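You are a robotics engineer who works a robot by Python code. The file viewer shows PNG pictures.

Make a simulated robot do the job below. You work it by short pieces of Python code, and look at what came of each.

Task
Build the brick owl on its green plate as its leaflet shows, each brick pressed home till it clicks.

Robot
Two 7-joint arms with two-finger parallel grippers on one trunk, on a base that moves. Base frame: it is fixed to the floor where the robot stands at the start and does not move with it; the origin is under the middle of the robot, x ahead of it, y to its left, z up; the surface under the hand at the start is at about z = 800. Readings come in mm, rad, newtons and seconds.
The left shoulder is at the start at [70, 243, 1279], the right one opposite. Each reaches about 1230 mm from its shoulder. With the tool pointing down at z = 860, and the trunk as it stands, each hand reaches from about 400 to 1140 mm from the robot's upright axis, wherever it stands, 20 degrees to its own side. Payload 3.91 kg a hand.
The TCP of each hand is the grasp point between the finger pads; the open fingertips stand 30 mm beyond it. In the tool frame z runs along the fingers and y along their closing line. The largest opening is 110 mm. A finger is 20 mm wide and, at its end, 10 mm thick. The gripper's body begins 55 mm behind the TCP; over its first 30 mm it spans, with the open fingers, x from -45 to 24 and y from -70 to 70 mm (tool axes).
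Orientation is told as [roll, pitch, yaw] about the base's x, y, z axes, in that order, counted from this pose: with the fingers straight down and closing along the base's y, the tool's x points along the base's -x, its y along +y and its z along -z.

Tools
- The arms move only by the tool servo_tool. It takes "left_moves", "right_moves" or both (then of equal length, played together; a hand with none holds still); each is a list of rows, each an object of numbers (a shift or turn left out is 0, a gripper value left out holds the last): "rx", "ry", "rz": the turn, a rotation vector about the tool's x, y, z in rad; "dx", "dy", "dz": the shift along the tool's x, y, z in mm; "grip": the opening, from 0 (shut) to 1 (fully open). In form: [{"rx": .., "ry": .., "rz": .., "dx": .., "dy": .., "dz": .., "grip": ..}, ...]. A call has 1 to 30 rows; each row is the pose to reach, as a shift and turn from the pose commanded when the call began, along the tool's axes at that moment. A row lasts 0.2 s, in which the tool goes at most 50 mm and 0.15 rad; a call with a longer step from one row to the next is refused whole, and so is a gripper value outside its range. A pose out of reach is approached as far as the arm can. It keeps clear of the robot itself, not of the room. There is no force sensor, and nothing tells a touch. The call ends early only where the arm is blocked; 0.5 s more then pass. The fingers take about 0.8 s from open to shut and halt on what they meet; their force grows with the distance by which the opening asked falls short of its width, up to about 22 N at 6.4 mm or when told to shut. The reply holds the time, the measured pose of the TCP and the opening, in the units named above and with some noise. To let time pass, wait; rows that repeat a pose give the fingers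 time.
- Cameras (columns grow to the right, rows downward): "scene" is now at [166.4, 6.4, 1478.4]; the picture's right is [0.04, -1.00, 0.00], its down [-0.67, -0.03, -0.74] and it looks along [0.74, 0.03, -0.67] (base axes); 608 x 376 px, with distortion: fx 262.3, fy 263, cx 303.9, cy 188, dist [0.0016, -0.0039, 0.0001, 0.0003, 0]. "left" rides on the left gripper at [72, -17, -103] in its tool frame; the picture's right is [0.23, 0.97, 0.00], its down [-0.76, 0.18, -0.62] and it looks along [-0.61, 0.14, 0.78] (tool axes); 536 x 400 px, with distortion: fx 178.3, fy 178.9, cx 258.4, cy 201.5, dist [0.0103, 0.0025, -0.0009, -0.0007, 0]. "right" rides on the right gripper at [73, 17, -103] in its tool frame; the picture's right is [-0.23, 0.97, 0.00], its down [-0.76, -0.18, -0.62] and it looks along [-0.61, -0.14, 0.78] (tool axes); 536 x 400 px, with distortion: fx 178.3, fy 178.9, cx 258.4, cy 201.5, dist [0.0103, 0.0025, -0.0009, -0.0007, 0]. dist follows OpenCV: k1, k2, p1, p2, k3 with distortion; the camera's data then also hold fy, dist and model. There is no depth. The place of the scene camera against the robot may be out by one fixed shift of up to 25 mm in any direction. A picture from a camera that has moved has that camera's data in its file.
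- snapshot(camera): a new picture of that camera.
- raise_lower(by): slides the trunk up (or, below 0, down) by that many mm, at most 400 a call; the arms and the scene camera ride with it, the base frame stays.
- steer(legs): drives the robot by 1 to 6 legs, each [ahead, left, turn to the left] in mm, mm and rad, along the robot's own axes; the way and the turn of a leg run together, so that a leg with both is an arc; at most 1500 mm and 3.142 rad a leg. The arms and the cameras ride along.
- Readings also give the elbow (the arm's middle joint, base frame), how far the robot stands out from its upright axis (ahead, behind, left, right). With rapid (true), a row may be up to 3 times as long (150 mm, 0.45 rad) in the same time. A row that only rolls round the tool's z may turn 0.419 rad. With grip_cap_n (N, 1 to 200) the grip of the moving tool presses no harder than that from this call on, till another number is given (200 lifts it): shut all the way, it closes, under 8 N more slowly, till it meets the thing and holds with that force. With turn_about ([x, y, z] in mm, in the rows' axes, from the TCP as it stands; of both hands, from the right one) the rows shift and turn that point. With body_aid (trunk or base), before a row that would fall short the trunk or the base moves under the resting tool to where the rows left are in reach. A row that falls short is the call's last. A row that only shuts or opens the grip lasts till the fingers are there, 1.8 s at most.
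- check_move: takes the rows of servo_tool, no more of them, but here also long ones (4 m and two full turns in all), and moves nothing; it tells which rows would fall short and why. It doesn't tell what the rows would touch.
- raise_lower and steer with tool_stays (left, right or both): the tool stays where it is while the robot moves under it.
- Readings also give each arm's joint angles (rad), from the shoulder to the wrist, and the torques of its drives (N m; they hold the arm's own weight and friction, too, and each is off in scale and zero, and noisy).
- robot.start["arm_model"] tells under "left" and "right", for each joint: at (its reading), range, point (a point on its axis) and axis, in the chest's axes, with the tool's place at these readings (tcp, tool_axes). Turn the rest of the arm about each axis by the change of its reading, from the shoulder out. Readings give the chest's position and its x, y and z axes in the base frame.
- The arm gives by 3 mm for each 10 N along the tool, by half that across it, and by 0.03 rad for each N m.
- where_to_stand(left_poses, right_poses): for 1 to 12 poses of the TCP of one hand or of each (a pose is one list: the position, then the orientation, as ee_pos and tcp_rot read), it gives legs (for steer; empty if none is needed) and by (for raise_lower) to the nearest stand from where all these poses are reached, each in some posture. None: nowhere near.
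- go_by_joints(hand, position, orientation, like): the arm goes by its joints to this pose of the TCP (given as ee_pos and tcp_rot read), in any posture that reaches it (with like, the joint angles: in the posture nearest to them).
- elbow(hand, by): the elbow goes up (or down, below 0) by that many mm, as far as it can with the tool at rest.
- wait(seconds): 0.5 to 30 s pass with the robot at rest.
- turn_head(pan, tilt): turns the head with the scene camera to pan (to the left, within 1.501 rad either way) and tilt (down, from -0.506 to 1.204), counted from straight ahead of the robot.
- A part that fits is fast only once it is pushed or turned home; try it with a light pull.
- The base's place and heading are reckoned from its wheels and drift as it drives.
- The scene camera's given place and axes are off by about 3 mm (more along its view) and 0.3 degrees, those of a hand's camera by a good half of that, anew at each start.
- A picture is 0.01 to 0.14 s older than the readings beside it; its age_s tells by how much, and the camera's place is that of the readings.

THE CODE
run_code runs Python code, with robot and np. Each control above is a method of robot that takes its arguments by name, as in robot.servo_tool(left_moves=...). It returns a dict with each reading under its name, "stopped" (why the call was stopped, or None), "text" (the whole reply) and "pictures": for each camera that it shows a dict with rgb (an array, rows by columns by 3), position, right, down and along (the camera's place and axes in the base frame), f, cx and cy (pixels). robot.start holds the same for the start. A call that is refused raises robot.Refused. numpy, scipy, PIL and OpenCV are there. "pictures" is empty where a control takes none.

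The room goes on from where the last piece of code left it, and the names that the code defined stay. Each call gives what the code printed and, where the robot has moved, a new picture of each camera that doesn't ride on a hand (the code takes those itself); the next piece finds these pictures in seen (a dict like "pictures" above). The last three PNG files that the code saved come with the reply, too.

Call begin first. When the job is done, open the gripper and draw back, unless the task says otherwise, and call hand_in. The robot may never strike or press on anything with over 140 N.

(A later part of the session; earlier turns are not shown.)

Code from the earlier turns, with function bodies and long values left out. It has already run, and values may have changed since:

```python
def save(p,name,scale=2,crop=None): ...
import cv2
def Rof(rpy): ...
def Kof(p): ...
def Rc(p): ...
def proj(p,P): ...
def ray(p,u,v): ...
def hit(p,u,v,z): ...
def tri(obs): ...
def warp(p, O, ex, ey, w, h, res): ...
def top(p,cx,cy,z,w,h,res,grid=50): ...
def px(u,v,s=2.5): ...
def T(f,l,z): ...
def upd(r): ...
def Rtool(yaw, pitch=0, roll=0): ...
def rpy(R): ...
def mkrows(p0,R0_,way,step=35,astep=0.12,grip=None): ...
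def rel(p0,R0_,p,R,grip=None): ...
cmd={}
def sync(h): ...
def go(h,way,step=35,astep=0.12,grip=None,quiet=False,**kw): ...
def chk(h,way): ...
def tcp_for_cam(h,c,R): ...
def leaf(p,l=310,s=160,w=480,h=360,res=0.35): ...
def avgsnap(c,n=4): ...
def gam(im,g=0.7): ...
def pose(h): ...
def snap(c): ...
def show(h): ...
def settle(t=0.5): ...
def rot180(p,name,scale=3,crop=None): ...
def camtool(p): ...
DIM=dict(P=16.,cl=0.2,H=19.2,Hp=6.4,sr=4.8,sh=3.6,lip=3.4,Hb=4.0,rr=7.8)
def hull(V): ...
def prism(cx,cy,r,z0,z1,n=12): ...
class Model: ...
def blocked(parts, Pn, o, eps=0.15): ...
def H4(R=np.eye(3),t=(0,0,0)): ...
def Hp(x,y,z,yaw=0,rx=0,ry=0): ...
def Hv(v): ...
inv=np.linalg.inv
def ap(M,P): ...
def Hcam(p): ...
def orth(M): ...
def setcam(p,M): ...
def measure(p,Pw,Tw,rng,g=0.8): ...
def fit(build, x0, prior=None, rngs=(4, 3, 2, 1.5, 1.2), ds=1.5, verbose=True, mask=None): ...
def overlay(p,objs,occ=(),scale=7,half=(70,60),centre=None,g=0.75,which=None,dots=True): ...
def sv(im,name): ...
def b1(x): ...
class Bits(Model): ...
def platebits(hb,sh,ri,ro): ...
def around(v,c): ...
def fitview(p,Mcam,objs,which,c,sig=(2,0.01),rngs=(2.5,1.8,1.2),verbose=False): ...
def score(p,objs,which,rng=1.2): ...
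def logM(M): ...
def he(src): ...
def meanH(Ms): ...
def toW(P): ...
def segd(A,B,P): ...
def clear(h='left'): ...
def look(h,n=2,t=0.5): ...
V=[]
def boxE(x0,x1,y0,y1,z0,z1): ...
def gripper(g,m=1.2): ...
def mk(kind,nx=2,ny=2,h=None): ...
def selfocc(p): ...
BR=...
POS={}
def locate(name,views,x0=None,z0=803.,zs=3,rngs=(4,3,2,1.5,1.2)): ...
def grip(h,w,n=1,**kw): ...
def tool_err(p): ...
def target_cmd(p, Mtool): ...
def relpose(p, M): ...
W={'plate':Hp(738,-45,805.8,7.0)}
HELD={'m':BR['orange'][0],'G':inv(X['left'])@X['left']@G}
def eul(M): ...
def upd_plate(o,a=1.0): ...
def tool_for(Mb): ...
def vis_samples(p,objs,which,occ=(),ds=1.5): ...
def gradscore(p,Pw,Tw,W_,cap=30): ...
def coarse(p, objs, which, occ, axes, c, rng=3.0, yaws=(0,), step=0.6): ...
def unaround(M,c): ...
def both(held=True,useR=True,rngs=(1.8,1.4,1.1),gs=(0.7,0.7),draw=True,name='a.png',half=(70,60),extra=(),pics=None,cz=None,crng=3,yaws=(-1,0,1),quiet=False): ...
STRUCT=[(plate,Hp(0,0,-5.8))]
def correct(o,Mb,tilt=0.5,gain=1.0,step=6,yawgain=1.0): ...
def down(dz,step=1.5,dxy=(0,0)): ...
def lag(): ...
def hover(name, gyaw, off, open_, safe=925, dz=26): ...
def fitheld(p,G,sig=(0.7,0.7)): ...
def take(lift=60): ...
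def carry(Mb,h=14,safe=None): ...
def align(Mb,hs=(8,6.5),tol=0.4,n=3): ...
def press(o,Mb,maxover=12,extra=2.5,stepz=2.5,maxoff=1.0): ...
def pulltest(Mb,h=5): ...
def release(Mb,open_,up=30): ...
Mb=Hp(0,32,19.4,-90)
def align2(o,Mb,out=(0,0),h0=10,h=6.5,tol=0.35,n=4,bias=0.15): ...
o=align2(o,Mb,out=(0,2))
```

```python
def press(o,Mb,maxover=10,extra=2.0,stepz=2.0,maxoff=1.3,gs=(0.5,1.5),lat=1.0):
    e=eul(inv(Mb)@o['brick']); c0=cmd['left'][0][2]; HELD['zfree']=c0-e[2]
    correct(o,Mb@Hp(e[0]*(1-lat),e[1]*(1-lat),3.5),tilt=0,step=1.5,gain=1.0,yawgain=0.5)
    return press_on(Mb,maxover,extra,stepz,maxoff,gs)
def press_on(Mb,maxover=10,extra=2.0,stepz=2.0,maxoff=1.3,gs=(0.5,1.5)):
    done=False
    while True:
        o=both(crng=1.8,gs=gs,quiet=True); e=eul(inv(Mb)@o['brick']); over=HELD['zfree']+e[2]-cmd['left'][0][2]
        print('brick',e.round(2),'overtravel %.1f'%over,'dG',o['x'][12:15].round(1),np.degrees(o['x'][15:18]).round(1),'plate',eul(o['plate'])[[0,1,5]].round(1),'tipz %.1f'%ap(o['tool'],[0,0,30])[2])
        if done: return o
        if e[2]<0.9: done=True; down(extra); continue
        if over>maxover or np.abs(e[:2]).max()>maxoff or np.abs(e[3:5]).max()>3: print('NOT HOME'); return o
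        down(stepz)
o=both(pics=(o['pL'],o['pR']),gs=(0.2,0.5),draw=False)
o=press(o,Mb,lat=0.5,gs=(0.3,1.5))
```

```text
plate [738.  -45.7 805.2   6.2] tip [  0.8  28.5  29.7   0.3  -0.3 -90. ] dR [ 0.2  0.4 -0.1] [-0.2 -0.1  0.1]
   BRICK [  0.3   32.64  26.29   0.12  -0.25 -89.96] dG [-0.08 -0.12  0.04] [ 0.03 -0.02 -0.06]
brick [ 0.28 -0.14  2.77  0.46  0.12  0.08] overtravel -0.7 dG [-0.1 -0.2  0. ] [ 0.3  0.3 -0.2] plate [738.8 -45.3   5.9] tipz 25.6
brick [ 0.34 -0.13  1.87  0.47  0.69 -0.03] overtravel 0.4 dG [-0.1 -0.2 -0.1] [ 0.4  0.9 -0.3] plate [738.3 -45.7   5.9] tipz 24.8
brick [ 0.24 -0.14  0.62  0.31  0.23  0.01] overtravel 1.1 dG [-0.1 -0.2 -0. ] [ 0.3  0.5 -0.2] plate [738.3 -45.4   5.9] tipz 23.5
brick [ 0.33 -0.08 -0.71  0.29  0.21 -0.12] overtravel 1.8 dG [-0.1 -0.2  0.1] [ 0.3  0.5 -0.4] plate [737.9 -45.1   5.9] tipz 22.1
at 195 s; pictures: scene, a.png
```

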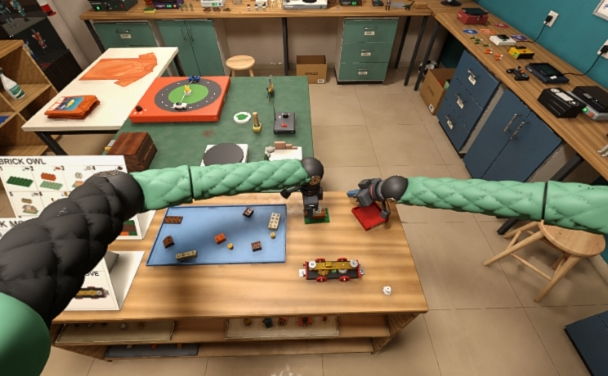

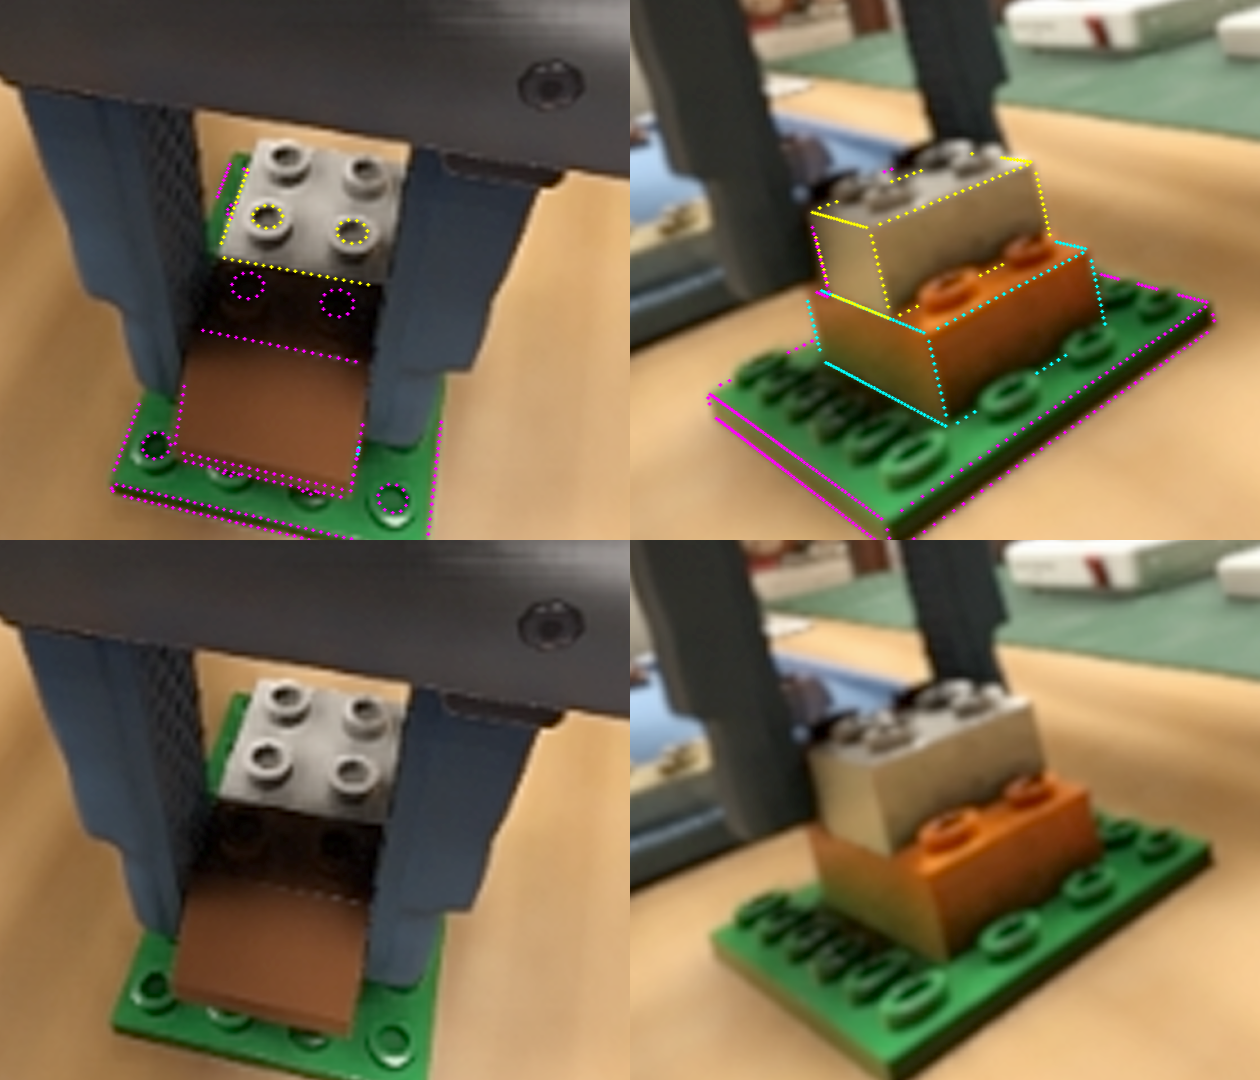

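```python
def status(Mb,gs=(0.3,1.5),**kw):
    o=both(crng=1.8,gs=gs,quiet=True,**kw); e=eul(inv(Mb)@o['brick']); over=HELD['zfree']+e[2]-cmd['left'][0][2]
    print('brick',e.round(2),'overtravel %.1f'%over,'dG',o['x'][12:15].round(1),np.degrees(o['x'][15:18]).round(1),'plate',eul(o['plate'])[[0,1,5]].round(1),'tipz %.1f'%ap(o['tool'],[0,0,30])[2]); return o
for k in range(2):
    down(2); o=status(Mb)
HELD['zfree']-=0.8
pulltest(Mb);
```

```text
brick [ 0.37  0.07 -0.8  -0.11  0.27  0.62] overtravel 3.7 dG [-0.1 -0.1  0. ] [0.1 0.5 0.4] plate [738.  -45.3   5.9] tipz 22.0
brick [ 0.36  0.08 -0.79 -0.15  0.36  0.66] overtravel 5.7 dG [-0.1 -0.1  0. ] [0.  0.5 0.4] plate [738.1 -45.3   5.9] tipz 22.0
plate [738.7 -45.3 809.3   5.9] tip [  0.5  27.5  21.9   0.3  -0.3 -89.8] dR [-0.2  0.9 -0. ] [-0.1 -0.   0.3]
   BRICK [ -0.23  32.16  19.99   0.11  -0.2  -89.92] dG [-0.63 -0.29  1.61] [ 0.02  0.05 -0.25]
pull test: brick in target frame [-0.16 -0.23  0.59  0.11 -0.2   0.08]
at 201 s; pictures: scene, a.png, b.png
```

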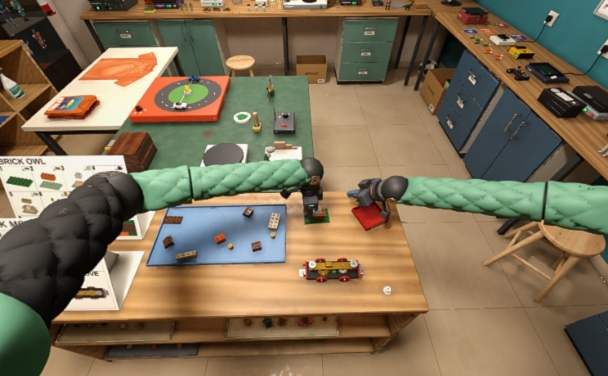

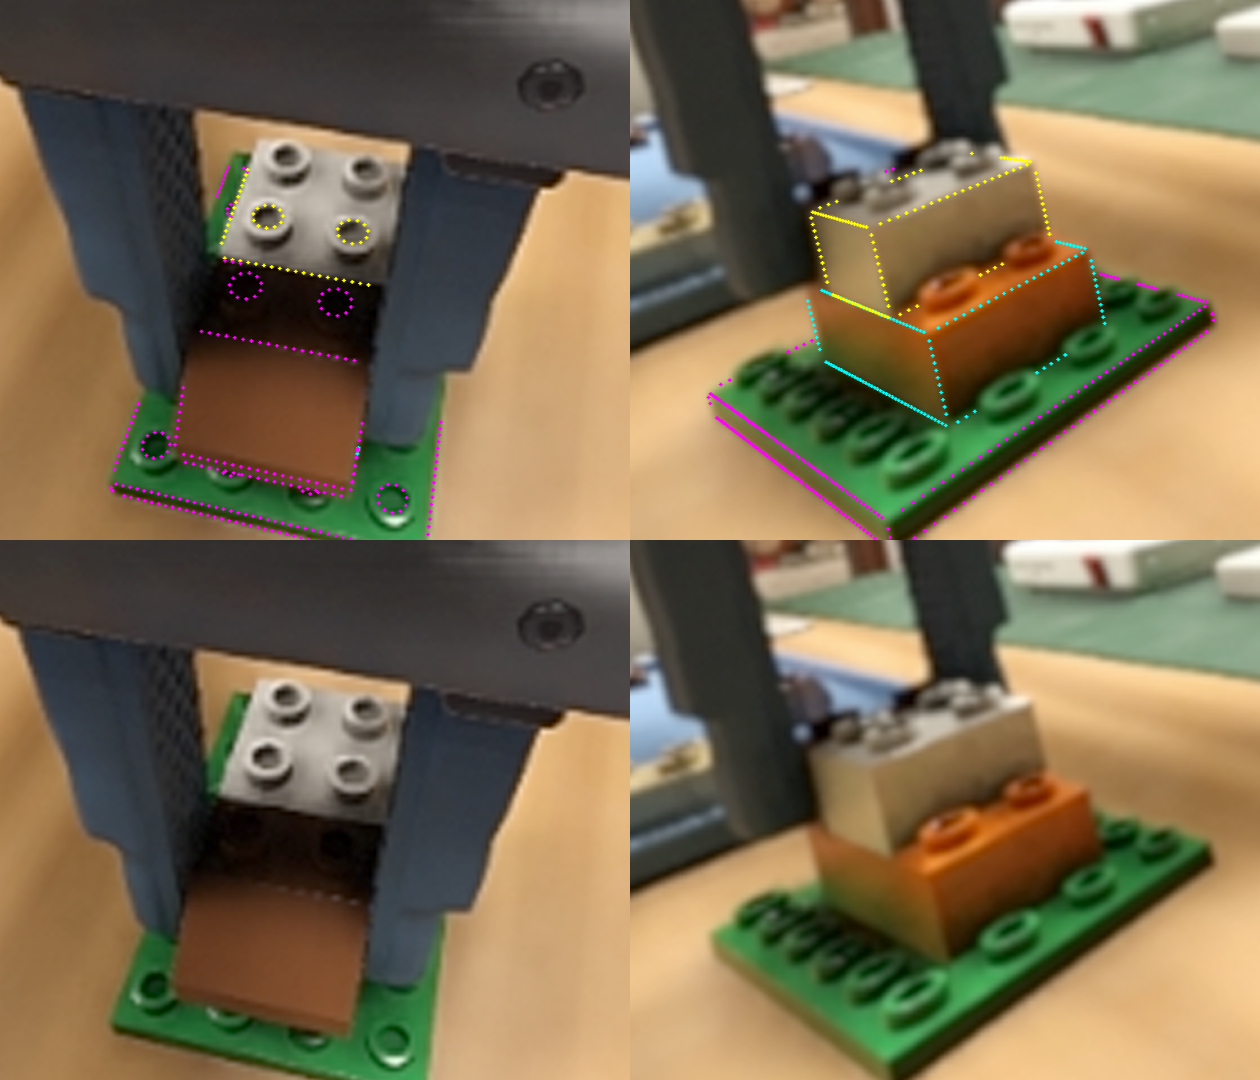

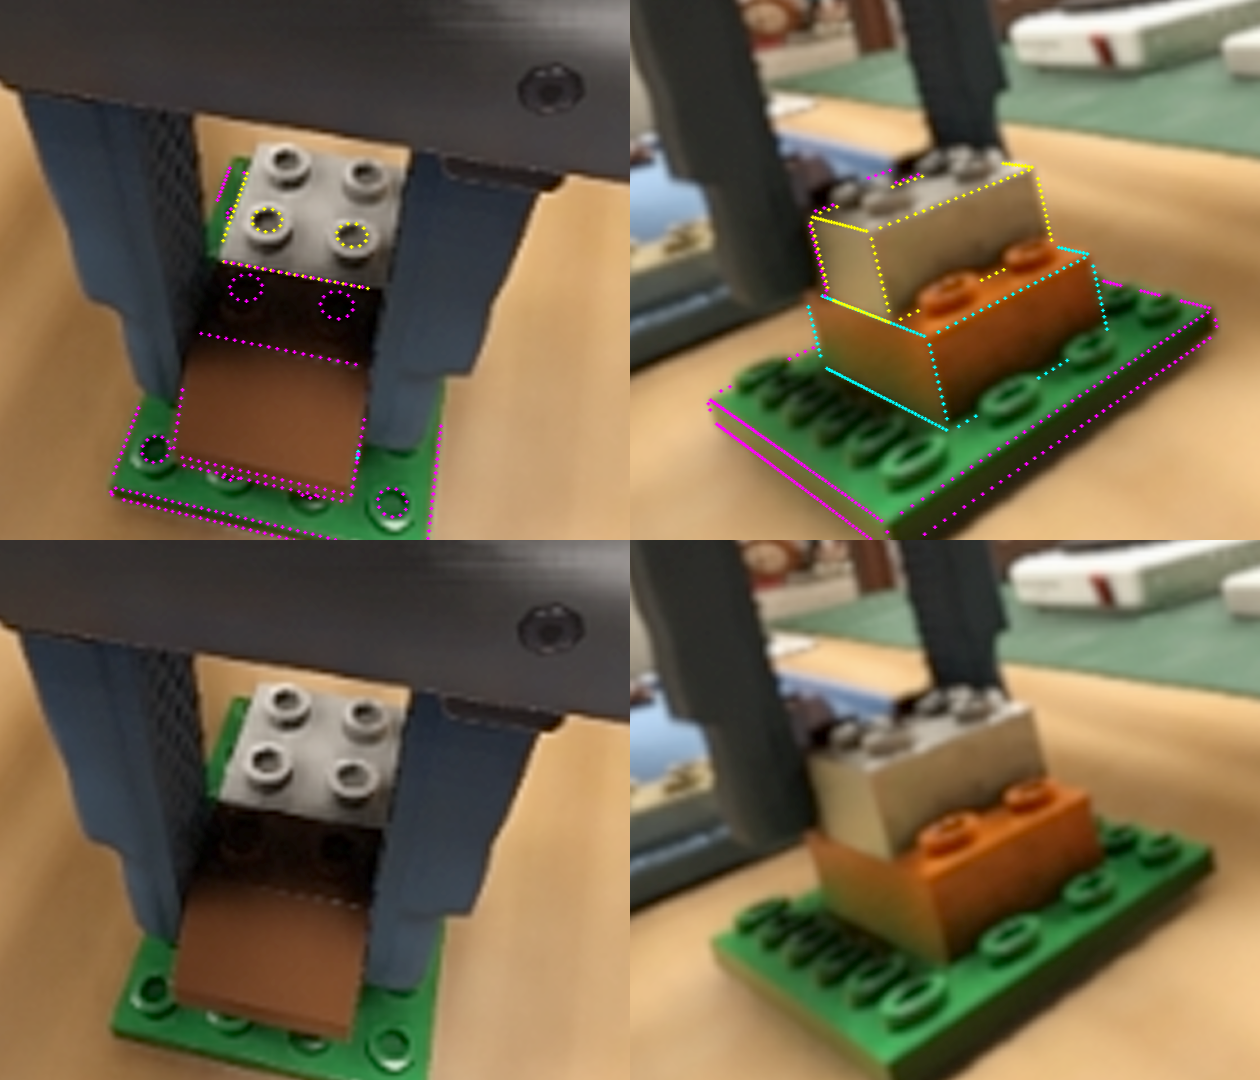

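```python
release(Mb,46)
p,R=cmd['right']; go('right',[(p+[0,-25,3],R)],step=10)
o=both(held=False,draw=False); upd_plate(o)
DIM['lip']=4.6
for n in('sA','sC','sD','beak'): BR[n]=(mk('slope'),BR[n][1])
POS['sC'][2]=804
hover('sC',180,(4.5,0,4.5),46)
```

```text
plate [737.9 -45.2 805.7   6. ] tip [  0.5  27.2  50.    0.1  -0.3 -89.9] dR [ 0.  -0.  -0.1] [-0.2 -0.1  0.2]
right pos [ 787.1 -208.9  881.4] rot [  0.06 -46.01  47.27] grip 0.0 elb [ 405. -635. 1276.] q [ 1.14  0.88 -1.81  1.69 -2.32  0.27 -2.7 ] | cmd-meas [ 0.4  1.6 -0.4] [-0.03 -0.02 -0.31]
plate [738.  -45.2 805.8   6. ] tip [  0.5  27.2  49.9   0.1  -0.3 -89.9] dR [-1.1 -0.2 -2.2] [-0.1 -0.1  0.1]
left pos [601.1 164.7 863.2] rot [ 0.4   0.   17.02] grip 45.9 elb [ 357.  596. 1148.] q [ 0.77  0.78 -1.35  1.94  0.91 -1.44  1.43] | cmd-meas [ 1.  -1.5  1.3] [-0.38 -0.12  0.07]
{'fore': 103, 'hand': 312, 'cam': 390}
sC [ 607.   164.8  803.8 -162.4]
at 215 s; pictures: scene, a.png
```

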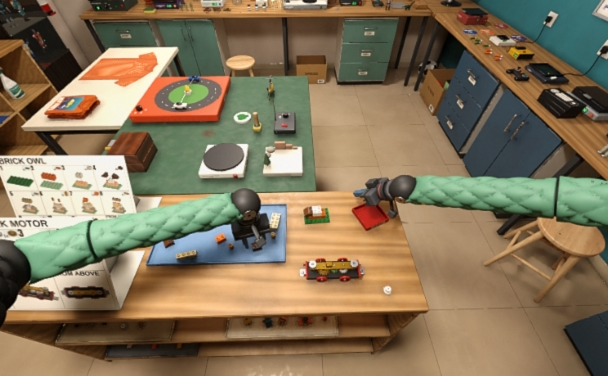

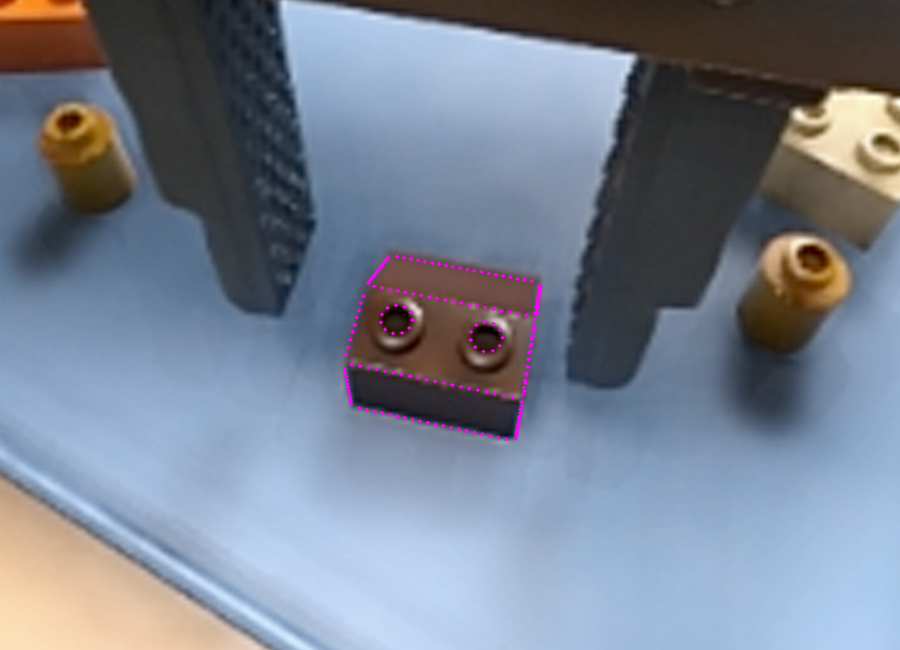

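```python
take()
Mb=Hp(0,-32,19.4,90)
carry(Hp(0,-3,0)@Mb,h=28,safe=925)
o=both()
```

```text
sC [ 606.9  164.8  803.1 -162.3]
left pos [603.3 163.6 838.3] rot [-0.11 -0.23 17.93] grip 31.0 elb [ 354.  590. 1137.] q [ 0.74  0.76 -1.35  1.9   0.88 -1.4   1.44] | cmd-meas [ 1.5 -1.9  1.5] [-0.2  -0.02  0.04]
sC [ 607.8  164.6  804.3 -162.3]
in hand [  4.9   -0.45  -3.73  -0.08  -0.19 179.79]
after lift [-0.01 -0.01  0.29] [-0.27  0.26  0.05] grip 31.0
left pos [740.5 -73.  883.1] rot [ -0.06   0.06 -83.94] grip 31.0 elb [ 534.  377. 1192.] q [ 1.08  0.32 -1.58  1.49  1.11 -1.37 -0.24] | cmd-meas [ 1.1 -2.   3.8] [-0.25 -0.    0.13]
plate [738.4 -43.8 806.4   5.9] tip [ -0.8 -28.9  48.1  -0.2  -0.  -90. ] dR [-0.1 -0.6  0.3] [ 0.1  0.1 -0. ]
   BRICK [ -1.25 -33.47  45.54   0.02   0.28  90.06] dG [0.34 0.03 1.21] [-0.05  0.46  0.22]
at 229 s; pictures: scene, b.png, a.png
```

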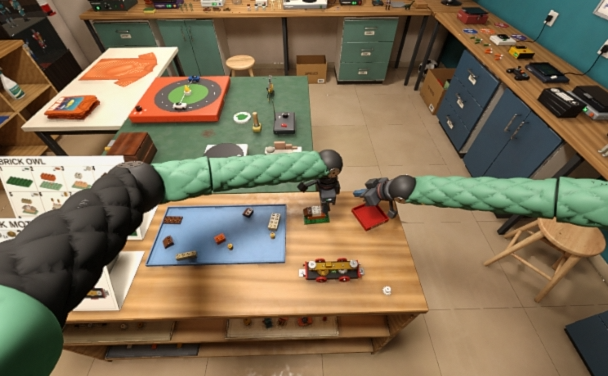

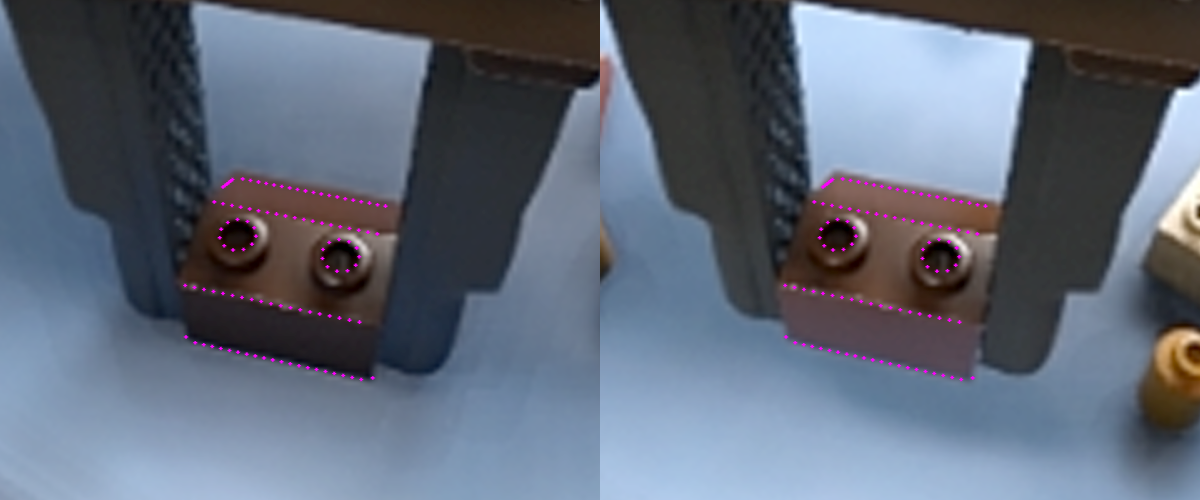

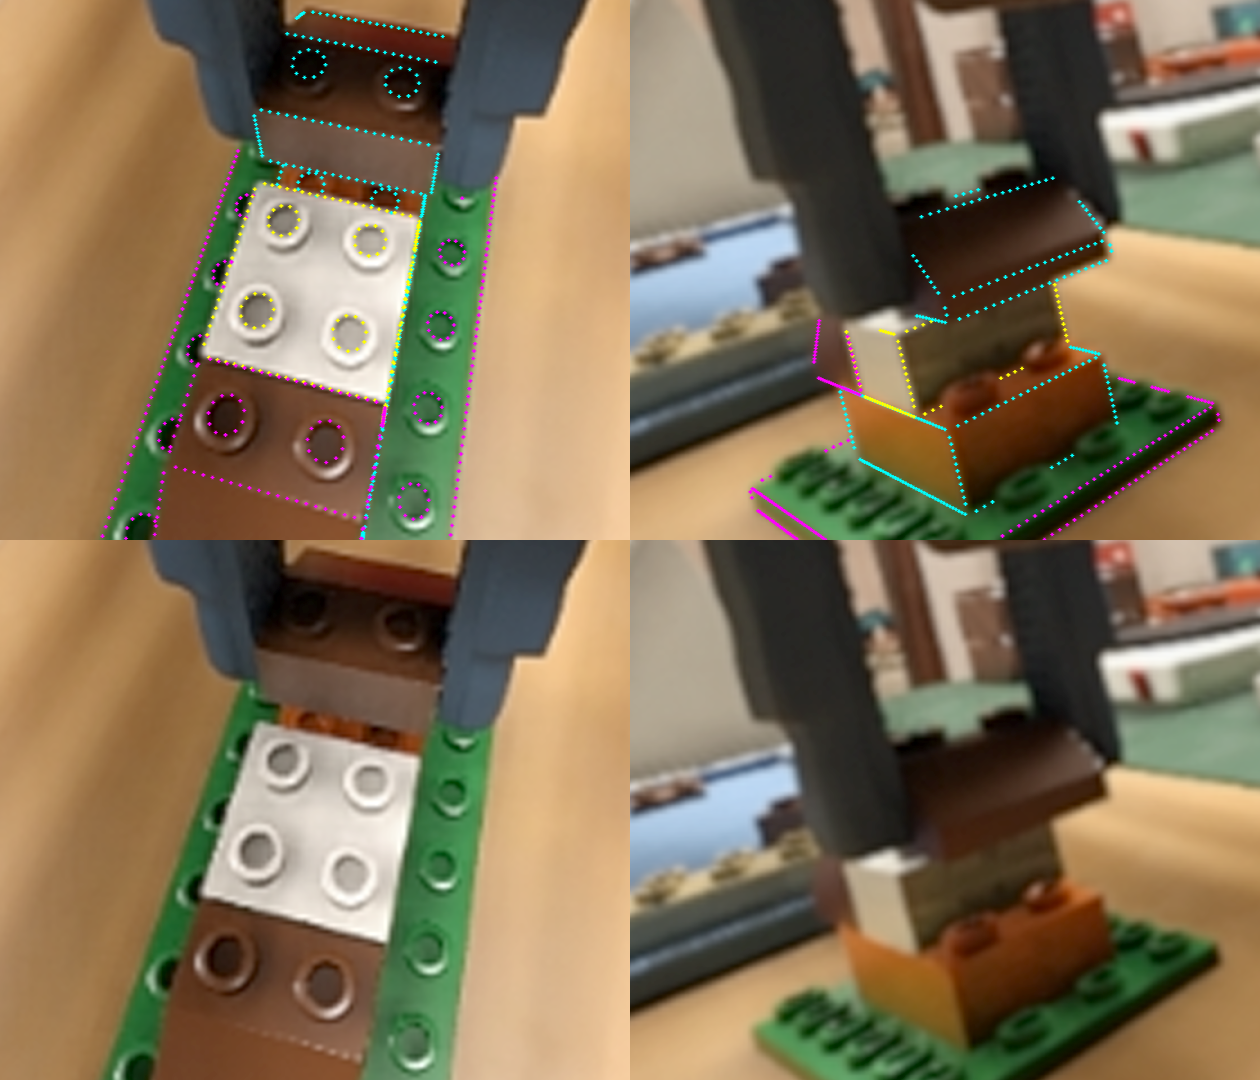

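```python
pics=(o['pL'],o['pR'])
for lip in (4.2,4.8,5.4,6.0,6.6):
    DIM['lip']=lip; HELD['m']=mk('slope'); oo=both(pics=pics,draw=False,quiet=True,gs=(1.5,0.7))
    tot=[]
    for q,ob,w,oc in oo['B']:
        k=len(ob)-1;(Pn,Tn,W_),=vis_samples(q,ob,[k],oc);M=ob[k][1];tot.append(gradscore(q,ap(M,Pn),Tn@M[:3,:3].T,W_)/W_.sum())
    print(lip,np.round(tot,3),eul(oo['brick']).round(2))
```

```text
4.2 [0.5   0.319] [ -1.37 -32.99  45.95  -0.06  -0.09  89.88]
4.8 [0.537 0.334] [ -1.38 -33.05  45.94  -0.04   0.02  89.88]
5.4 [0.554 0.358] [ -1.45 -33.06  46.     0.01   0.11  89.8 ]
6.0 [0.555 0.401] [ -1.47 -32.9   46.05   0.02  -0.2   89.79]
6.6 [0.556 0.412] [ -1.42 -32.82  45.9    0.04  -0.59  89.89]
at 229 s; pictures: none, as the robot has not moved
```

```python
DIM['lip']=6.2
for n in('sA','sB','sC','sD','beak'): BR[n]=(mk('slope'),BR[n][1])
HELD['m']=BR['sC'][0]; STRUCT[3]=(BR['sB'][0],STRUCT[3][1])
def adopt(o): HELD['G']=HELD['G']@Hv(o['x'][12:18])
o=both(pics=pics,draw=False,gs=(1.5,0.5)); adopt(o)
o=align2(o,Mb,out=(0,-2))
```

```text
plate [738.4 -43.8 806.4   5.9] tip [ -0.8 -28.9  48.   -0.1  -0.  -90. ] dR [-0.1 -0.6  0.3] [ 0.1  0.1 -0. ]
   BRICK [ -1.47 -32.86  46.05   0.05  -0.27  89.83] dG [0.93 0.25 1.75] [-0.01 -0.09 -0.01]
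plate [738.3 -44.5 805.6   5.9] tip [  0.9 -30.7  31.9  -0.2   0.1 -89.4] dR [-0.1 -0.4  0.3] [0.1 0.1 0. ]
   BRICK [  0.01 -34.65  29.9   -0.12  -0.26  90.5 ] dG [0.03 0.27 0.01] [-0.22  0.14  0.11]
plate [737.2 -44.5 806.2   5.9] tip [  1.4 -29.2  27.3  -0.4  -0.5 -89.9] dR [-0.1 -0.2  0.3] [0.1 0.  0. ]
   BRICK [  0.43 -33.24  25.24   0.04   0.57  89.93] dG [-0.03  0.22 -0.13] [-0.27  0.36  0.1 ]
plate [738.8 -43.8 805.3   5.9] tip [  0.4 -27.9  27.5  -0.1  -0.2 -89.8] dR [-0.2 -0.4  0.3] [ 0.1 -0.   0.1]
   BRICK [ -0.15 -31.9   25.41  -0.01   0.1   89.78] dG [-0.01 -0.12 -0.09] [-0.03  0.21 -0.17]
error in target frame [ 0.25  0.15  6.01 -0.01  0.1  -0.22] (array([-0.4, -1.4,  3.9]), [48.18, -1.74, 14.48, 5.88, -0.13, -0.21, 0.0])
at 236 s; pictures: scene, a.png
```

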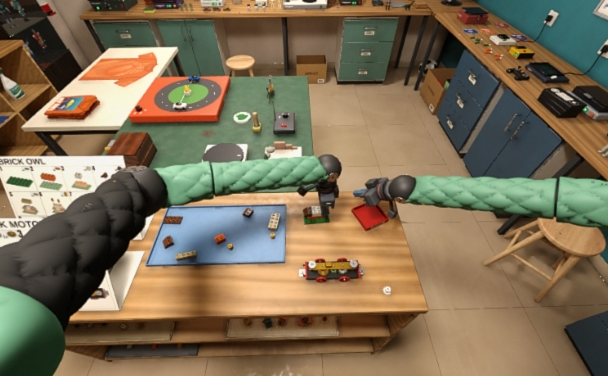

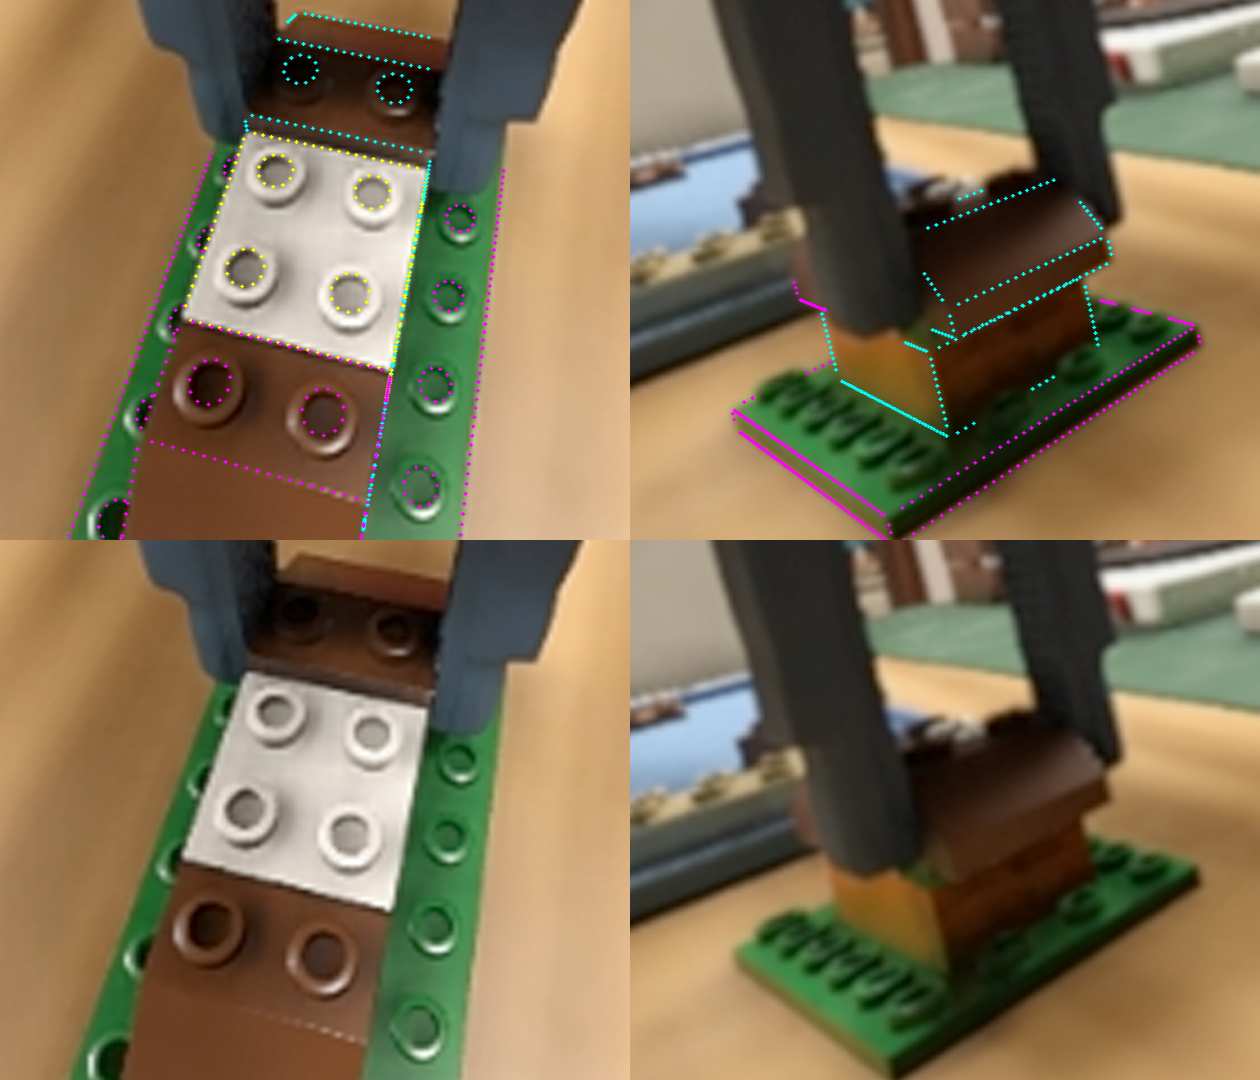

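```python
def seat(o,Mb,need=5.0,maxover=11,stepz=2.0,maxoff=1.3,gs=(0.4,1.5),lat=0.7):
    e=eul(inv(Mb)@o['brick']); HELD['zfree']=cmd['left'][0][2]-e[2]
    correct(o,Mb@Hp(e[0]*(1-lat),e[1]*(1-lat),3.5),tilt=0,step=1.5,gain=1.0,yawgain=0.5)
    last=99
    while True:
        o=status(Mb,gs); e=eul(inv(Mb)@o['brick']); over=HELD['zfree']+e[2]-cmd['left'][0][2]
        if e[2]<1.0 and abs(last-e[2])<0.5 and over>=need: print('HOME'); return o,True
        if over>maxover or np.abs(e[:2]).max()>maxoff or np.abs(e[3:5]).max()>3: print('NOT HOME'); return o,False
        last=e[2]; down(stepz)
def pulltest(Mb,h=5):
    p,R=cmd['left']; go('left',[([p[0],p[1],HELD['zfree']+h],R)],step=2.5,quiet=True)
    Ws=W['plate'].copy(); W['plate']=Hp(0,0,h-0.5)@Ws
    o=both(crng=3,gs=(0.5,1),name='b.png',quiet=True); W['plate']=Ws
    e=eul(inv(Mb)@o['brick']); dz=o['plate'][2,3]-Ws[2,3]
    print('pull test: brick in target frame',e.round(2),'plate lifted %.1f'%dz)
    go('left',[([p[0],p[1],HELD['zfree']-0.7],R)],step=2,quiet=True); settle()
    return e[2]<1.2 and dz>2.5
o,ok=seat(o,Mb)
if ok: print(pulltest(Mb))
```

```text
brick [ 0.08  0.15  4.23  0.02  0.49 -0.47] overtravel 0.7 dG [ 0.   0.  -0.1] [ 0.   0.6 -0.4] plate [737.6 -45.4   5.9] tipz 25.7
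brick [ 0.02  0.12  3.43 -0.1   0.37 -0.32] overtravel 1.9 dG [-0.   0.  -0.1] [-0.1  0.6 -0.2] plate [738.3 -45.    5.9] tipz 24.9
brick [ 0.03  0.09  0.87 -0.12  0.96 -0.31] overtravel 1.4 dG [ 0.   0.  -0.1] [-0.2  1.2 -0.2] plate [738.9 -44.8   5.9] tipz 22.4
brick [ 0.03  0.13  0.91 -0.08  0.98 -0.3 ] overtravel 3.4 dG [-0.   0.  -0.1] [-0.   1.  -0.2] plate [738.7 -44.9   6. ] tipz 22.4
brick [ 0.05  0.11  0.87 -0.19  0.9  -0.27] overtravel 5.4 dG [-0.   0.  -0.1] [-0.1  1.  -0.2] plate [738.7 -44.9   5.9] tipz 22.4
HOME
pull test: brick in target frame [ 0.11  0.13  1.04 -0.07  0.8  -0.31] plate lifted 5.2
True
at 248 s; pictures: scene, a.png, b.png
```

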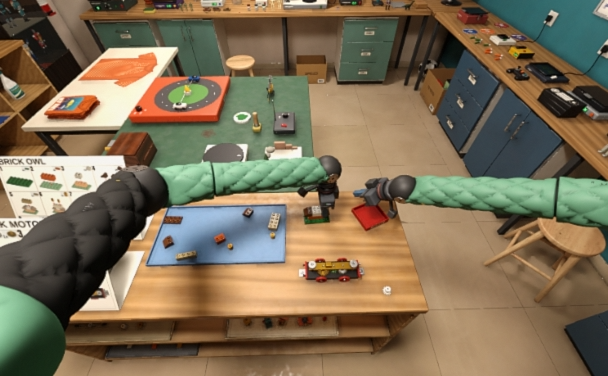

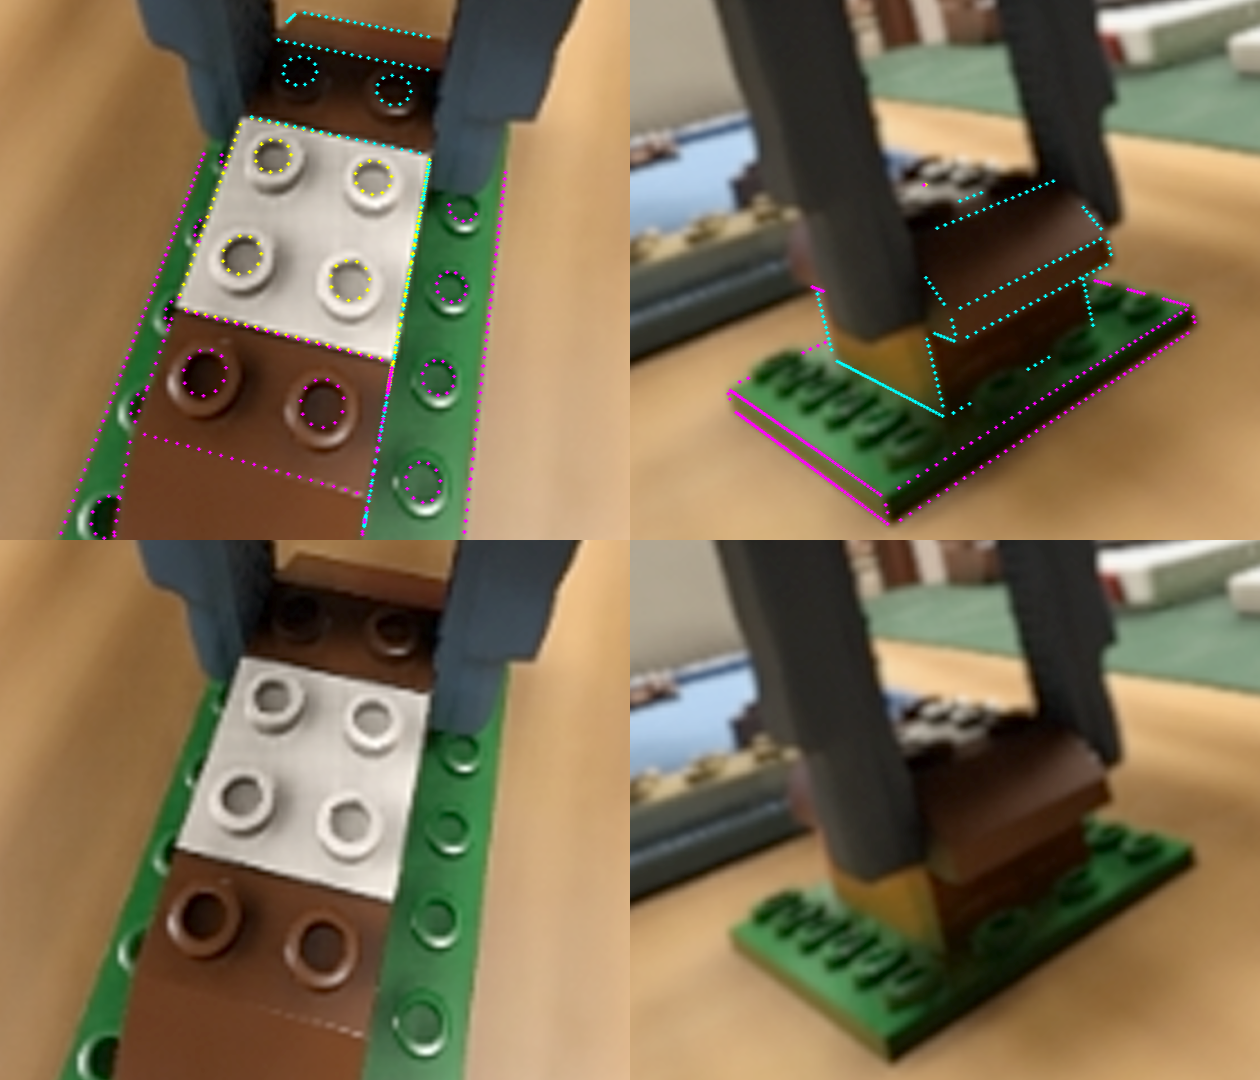

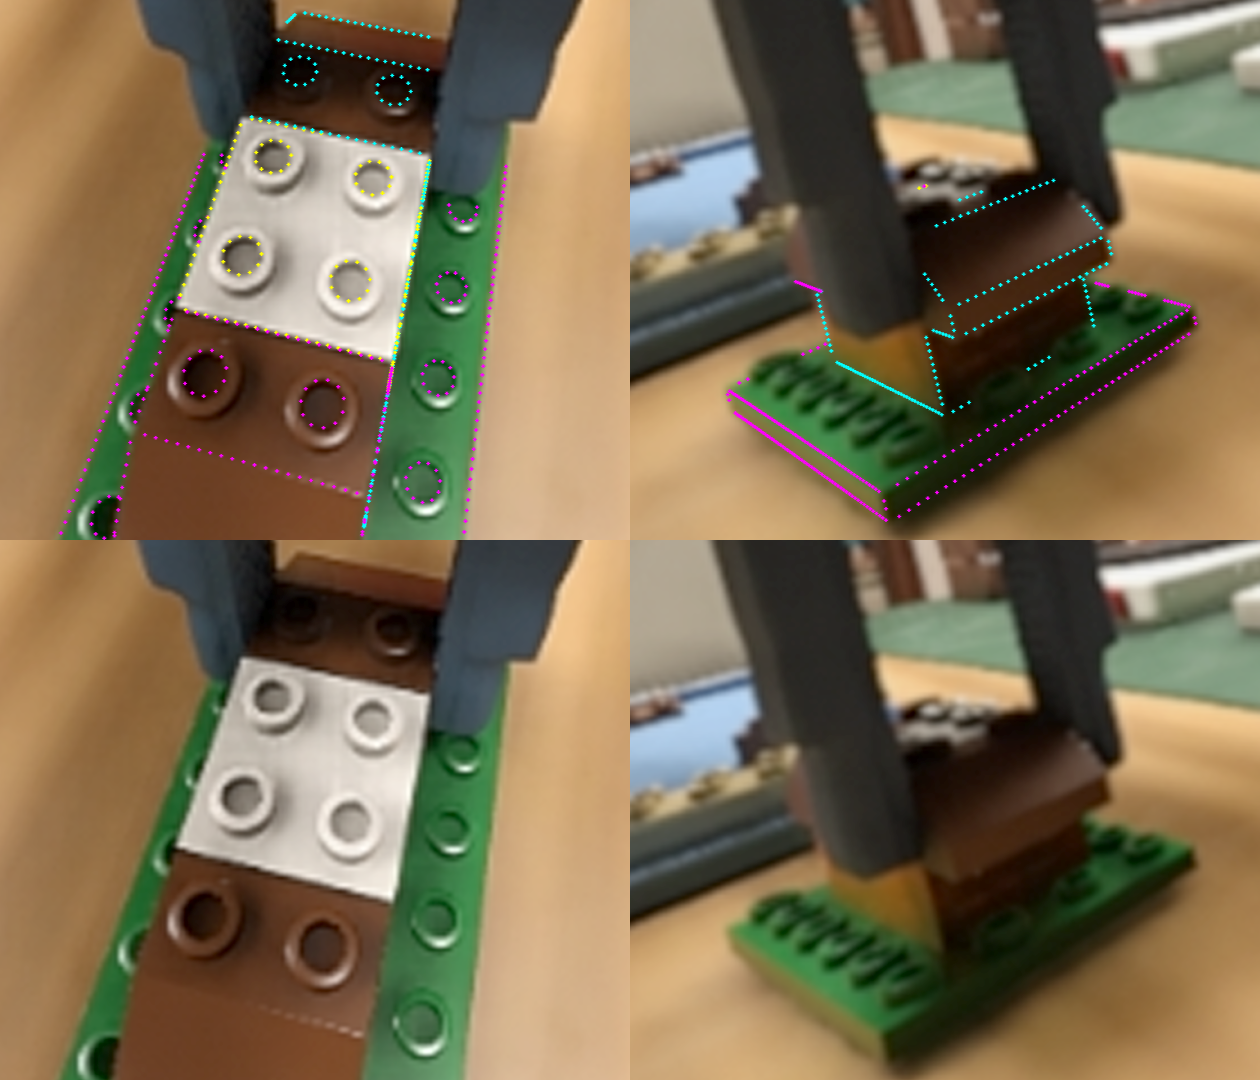

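```python
release(Mb,46,up=45)
def inspect(z,yaw=6,back=35,name='b.png',pitch=0):
    p,R=cmd['left']; c=W['plate'][:3,3]; Rg=Rtool(yaw,pitch); d=np.array([np.cos(np.radians(yaw)),np.sin(np.radians(yaw)),0])
    go('left',[([p[0],p[1],max(z,p[2])],R),(np.r_[(c-d*back)[:2],z],Rg)],grip=1.0,quiet=True)
    o=both(held=False,name=name); return o
o=inspect(895)
hover('tan',-90,(0,0,5.5),42)
```

```text
plate [738.3 -45.1 806.5   5.9] tip [  0.1 -27.8  66.7  -0.1  -0.  -89.8] dR [-0.2  0.7 -0. ] [ 0. -0.  0.]
plate [738.7 -45.5 805.4   5.9] tip [-36.7   1.1  56.8   0.3  -0.   -0.1] dR [-0.   0.1 -0.2] [-0.  -0.1  0. ]
left pos [703.  109.7 863.7] rot [ 0.34 -0.11 -8.59] grip 42.2 elb [ 430.  527. 1153.] q [ 0.89  0.62 -1.39  1.7   0.99 -1.42  0.93] | cmd-meas [ 1.  -1.3  1.7] [-0.32  0.16 -0.11]
{'fore': 87, 'hand': 389, 'cam': 428}
tan [703.9 108.9 803.1  81.4]
at 263 s; pictures: scene, b.png, a.png
```

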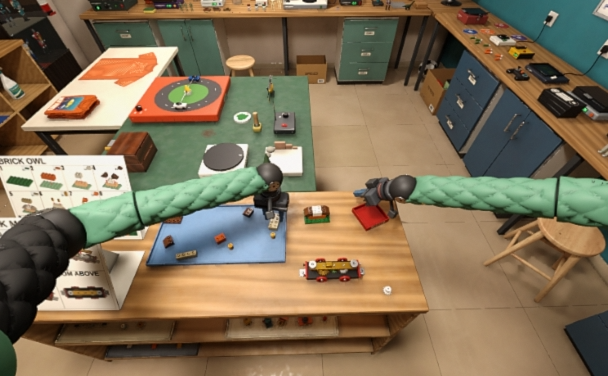

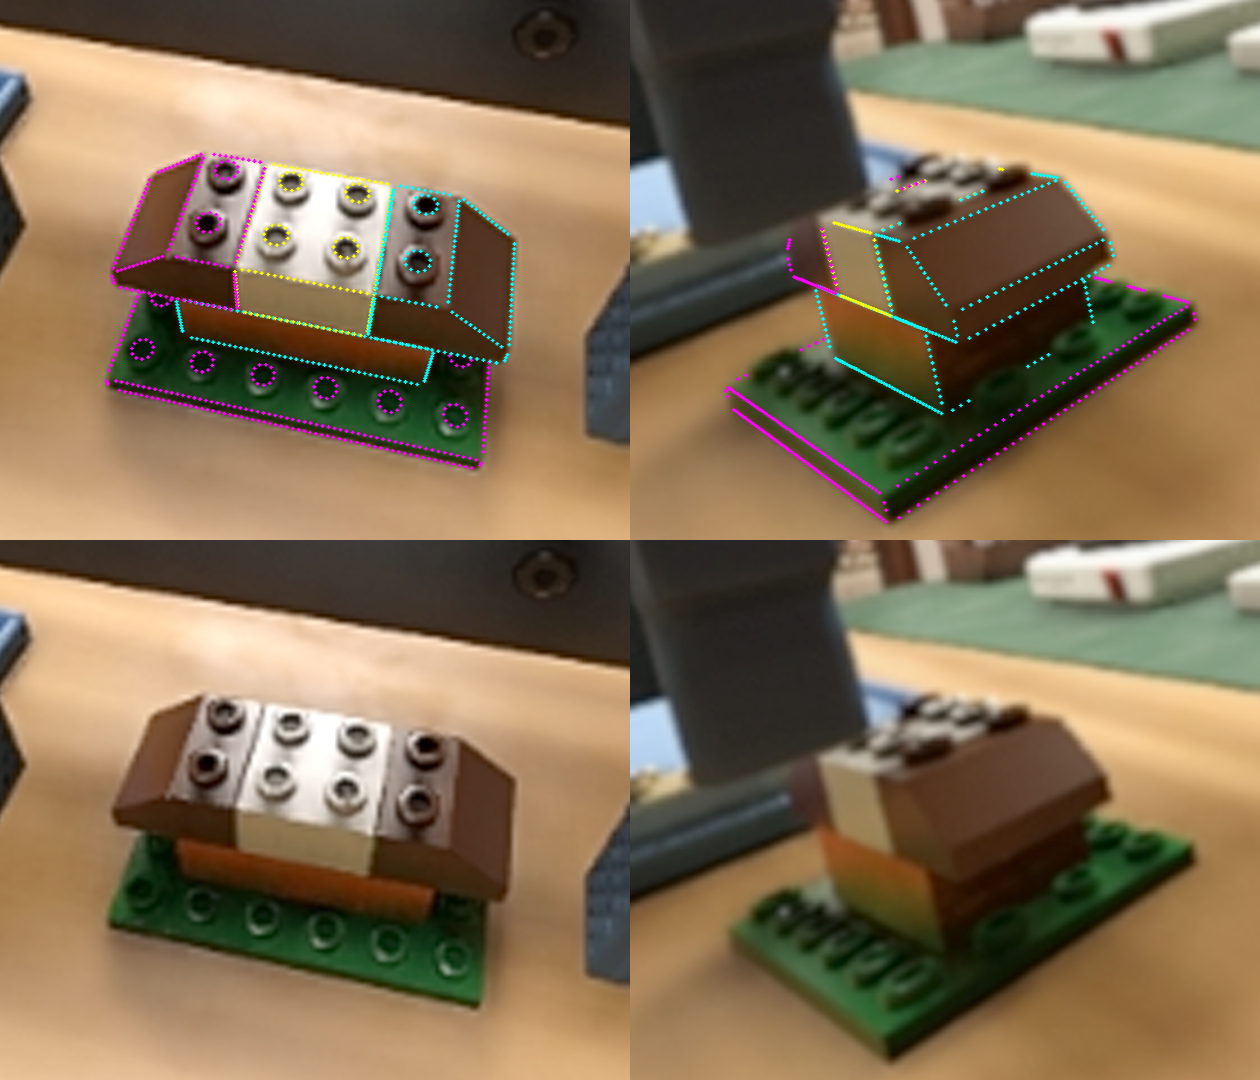

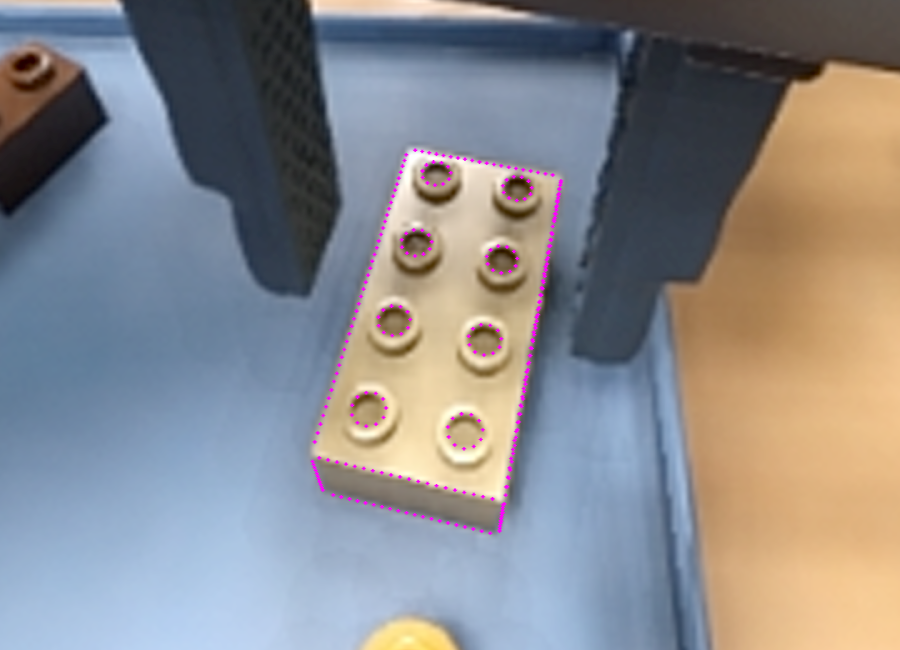

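```python
def footprint(open_,z=812,name='a.png',p=None):
    p=p or HELD['hp']; x=POS[HELD['name']]; off=HELD['off']; g=ap(Hp(*x),[off[0],off[1],0]); Mg=Hp(g[0],g[1],z,x[3]+HELD['gyaw'])
    w=130;res=0.15; im=top(p,g[0],g[1],z,w,w,res,10)
    for s_ in(1,-1):
        Pn=ap(Mg,[[-10,s_*open_/2,0],[10,s_*open_/2,0],[10,s_*(open_/2+10),0],[-10,s_*(open_/2+10),0]])
        pts=np.stack([(g[1]+w/2-Pn[:,1])/res,(g[0]+w/2-Pn[:,0])/res],1).astype(np.int32); cv2.polylines(im,[pts],True,(255,0,0),2)
    sv(im,name)
footprint(42)
# rim height from two survey views
sv(np.hstack([np.vstack([top(V[i],770,110,z,120,60,0.25,10) for i in (0,3)]) for z in (809,813)]),'b.png')
```

```text
at 263 s; pictures: a.png, b.png
```

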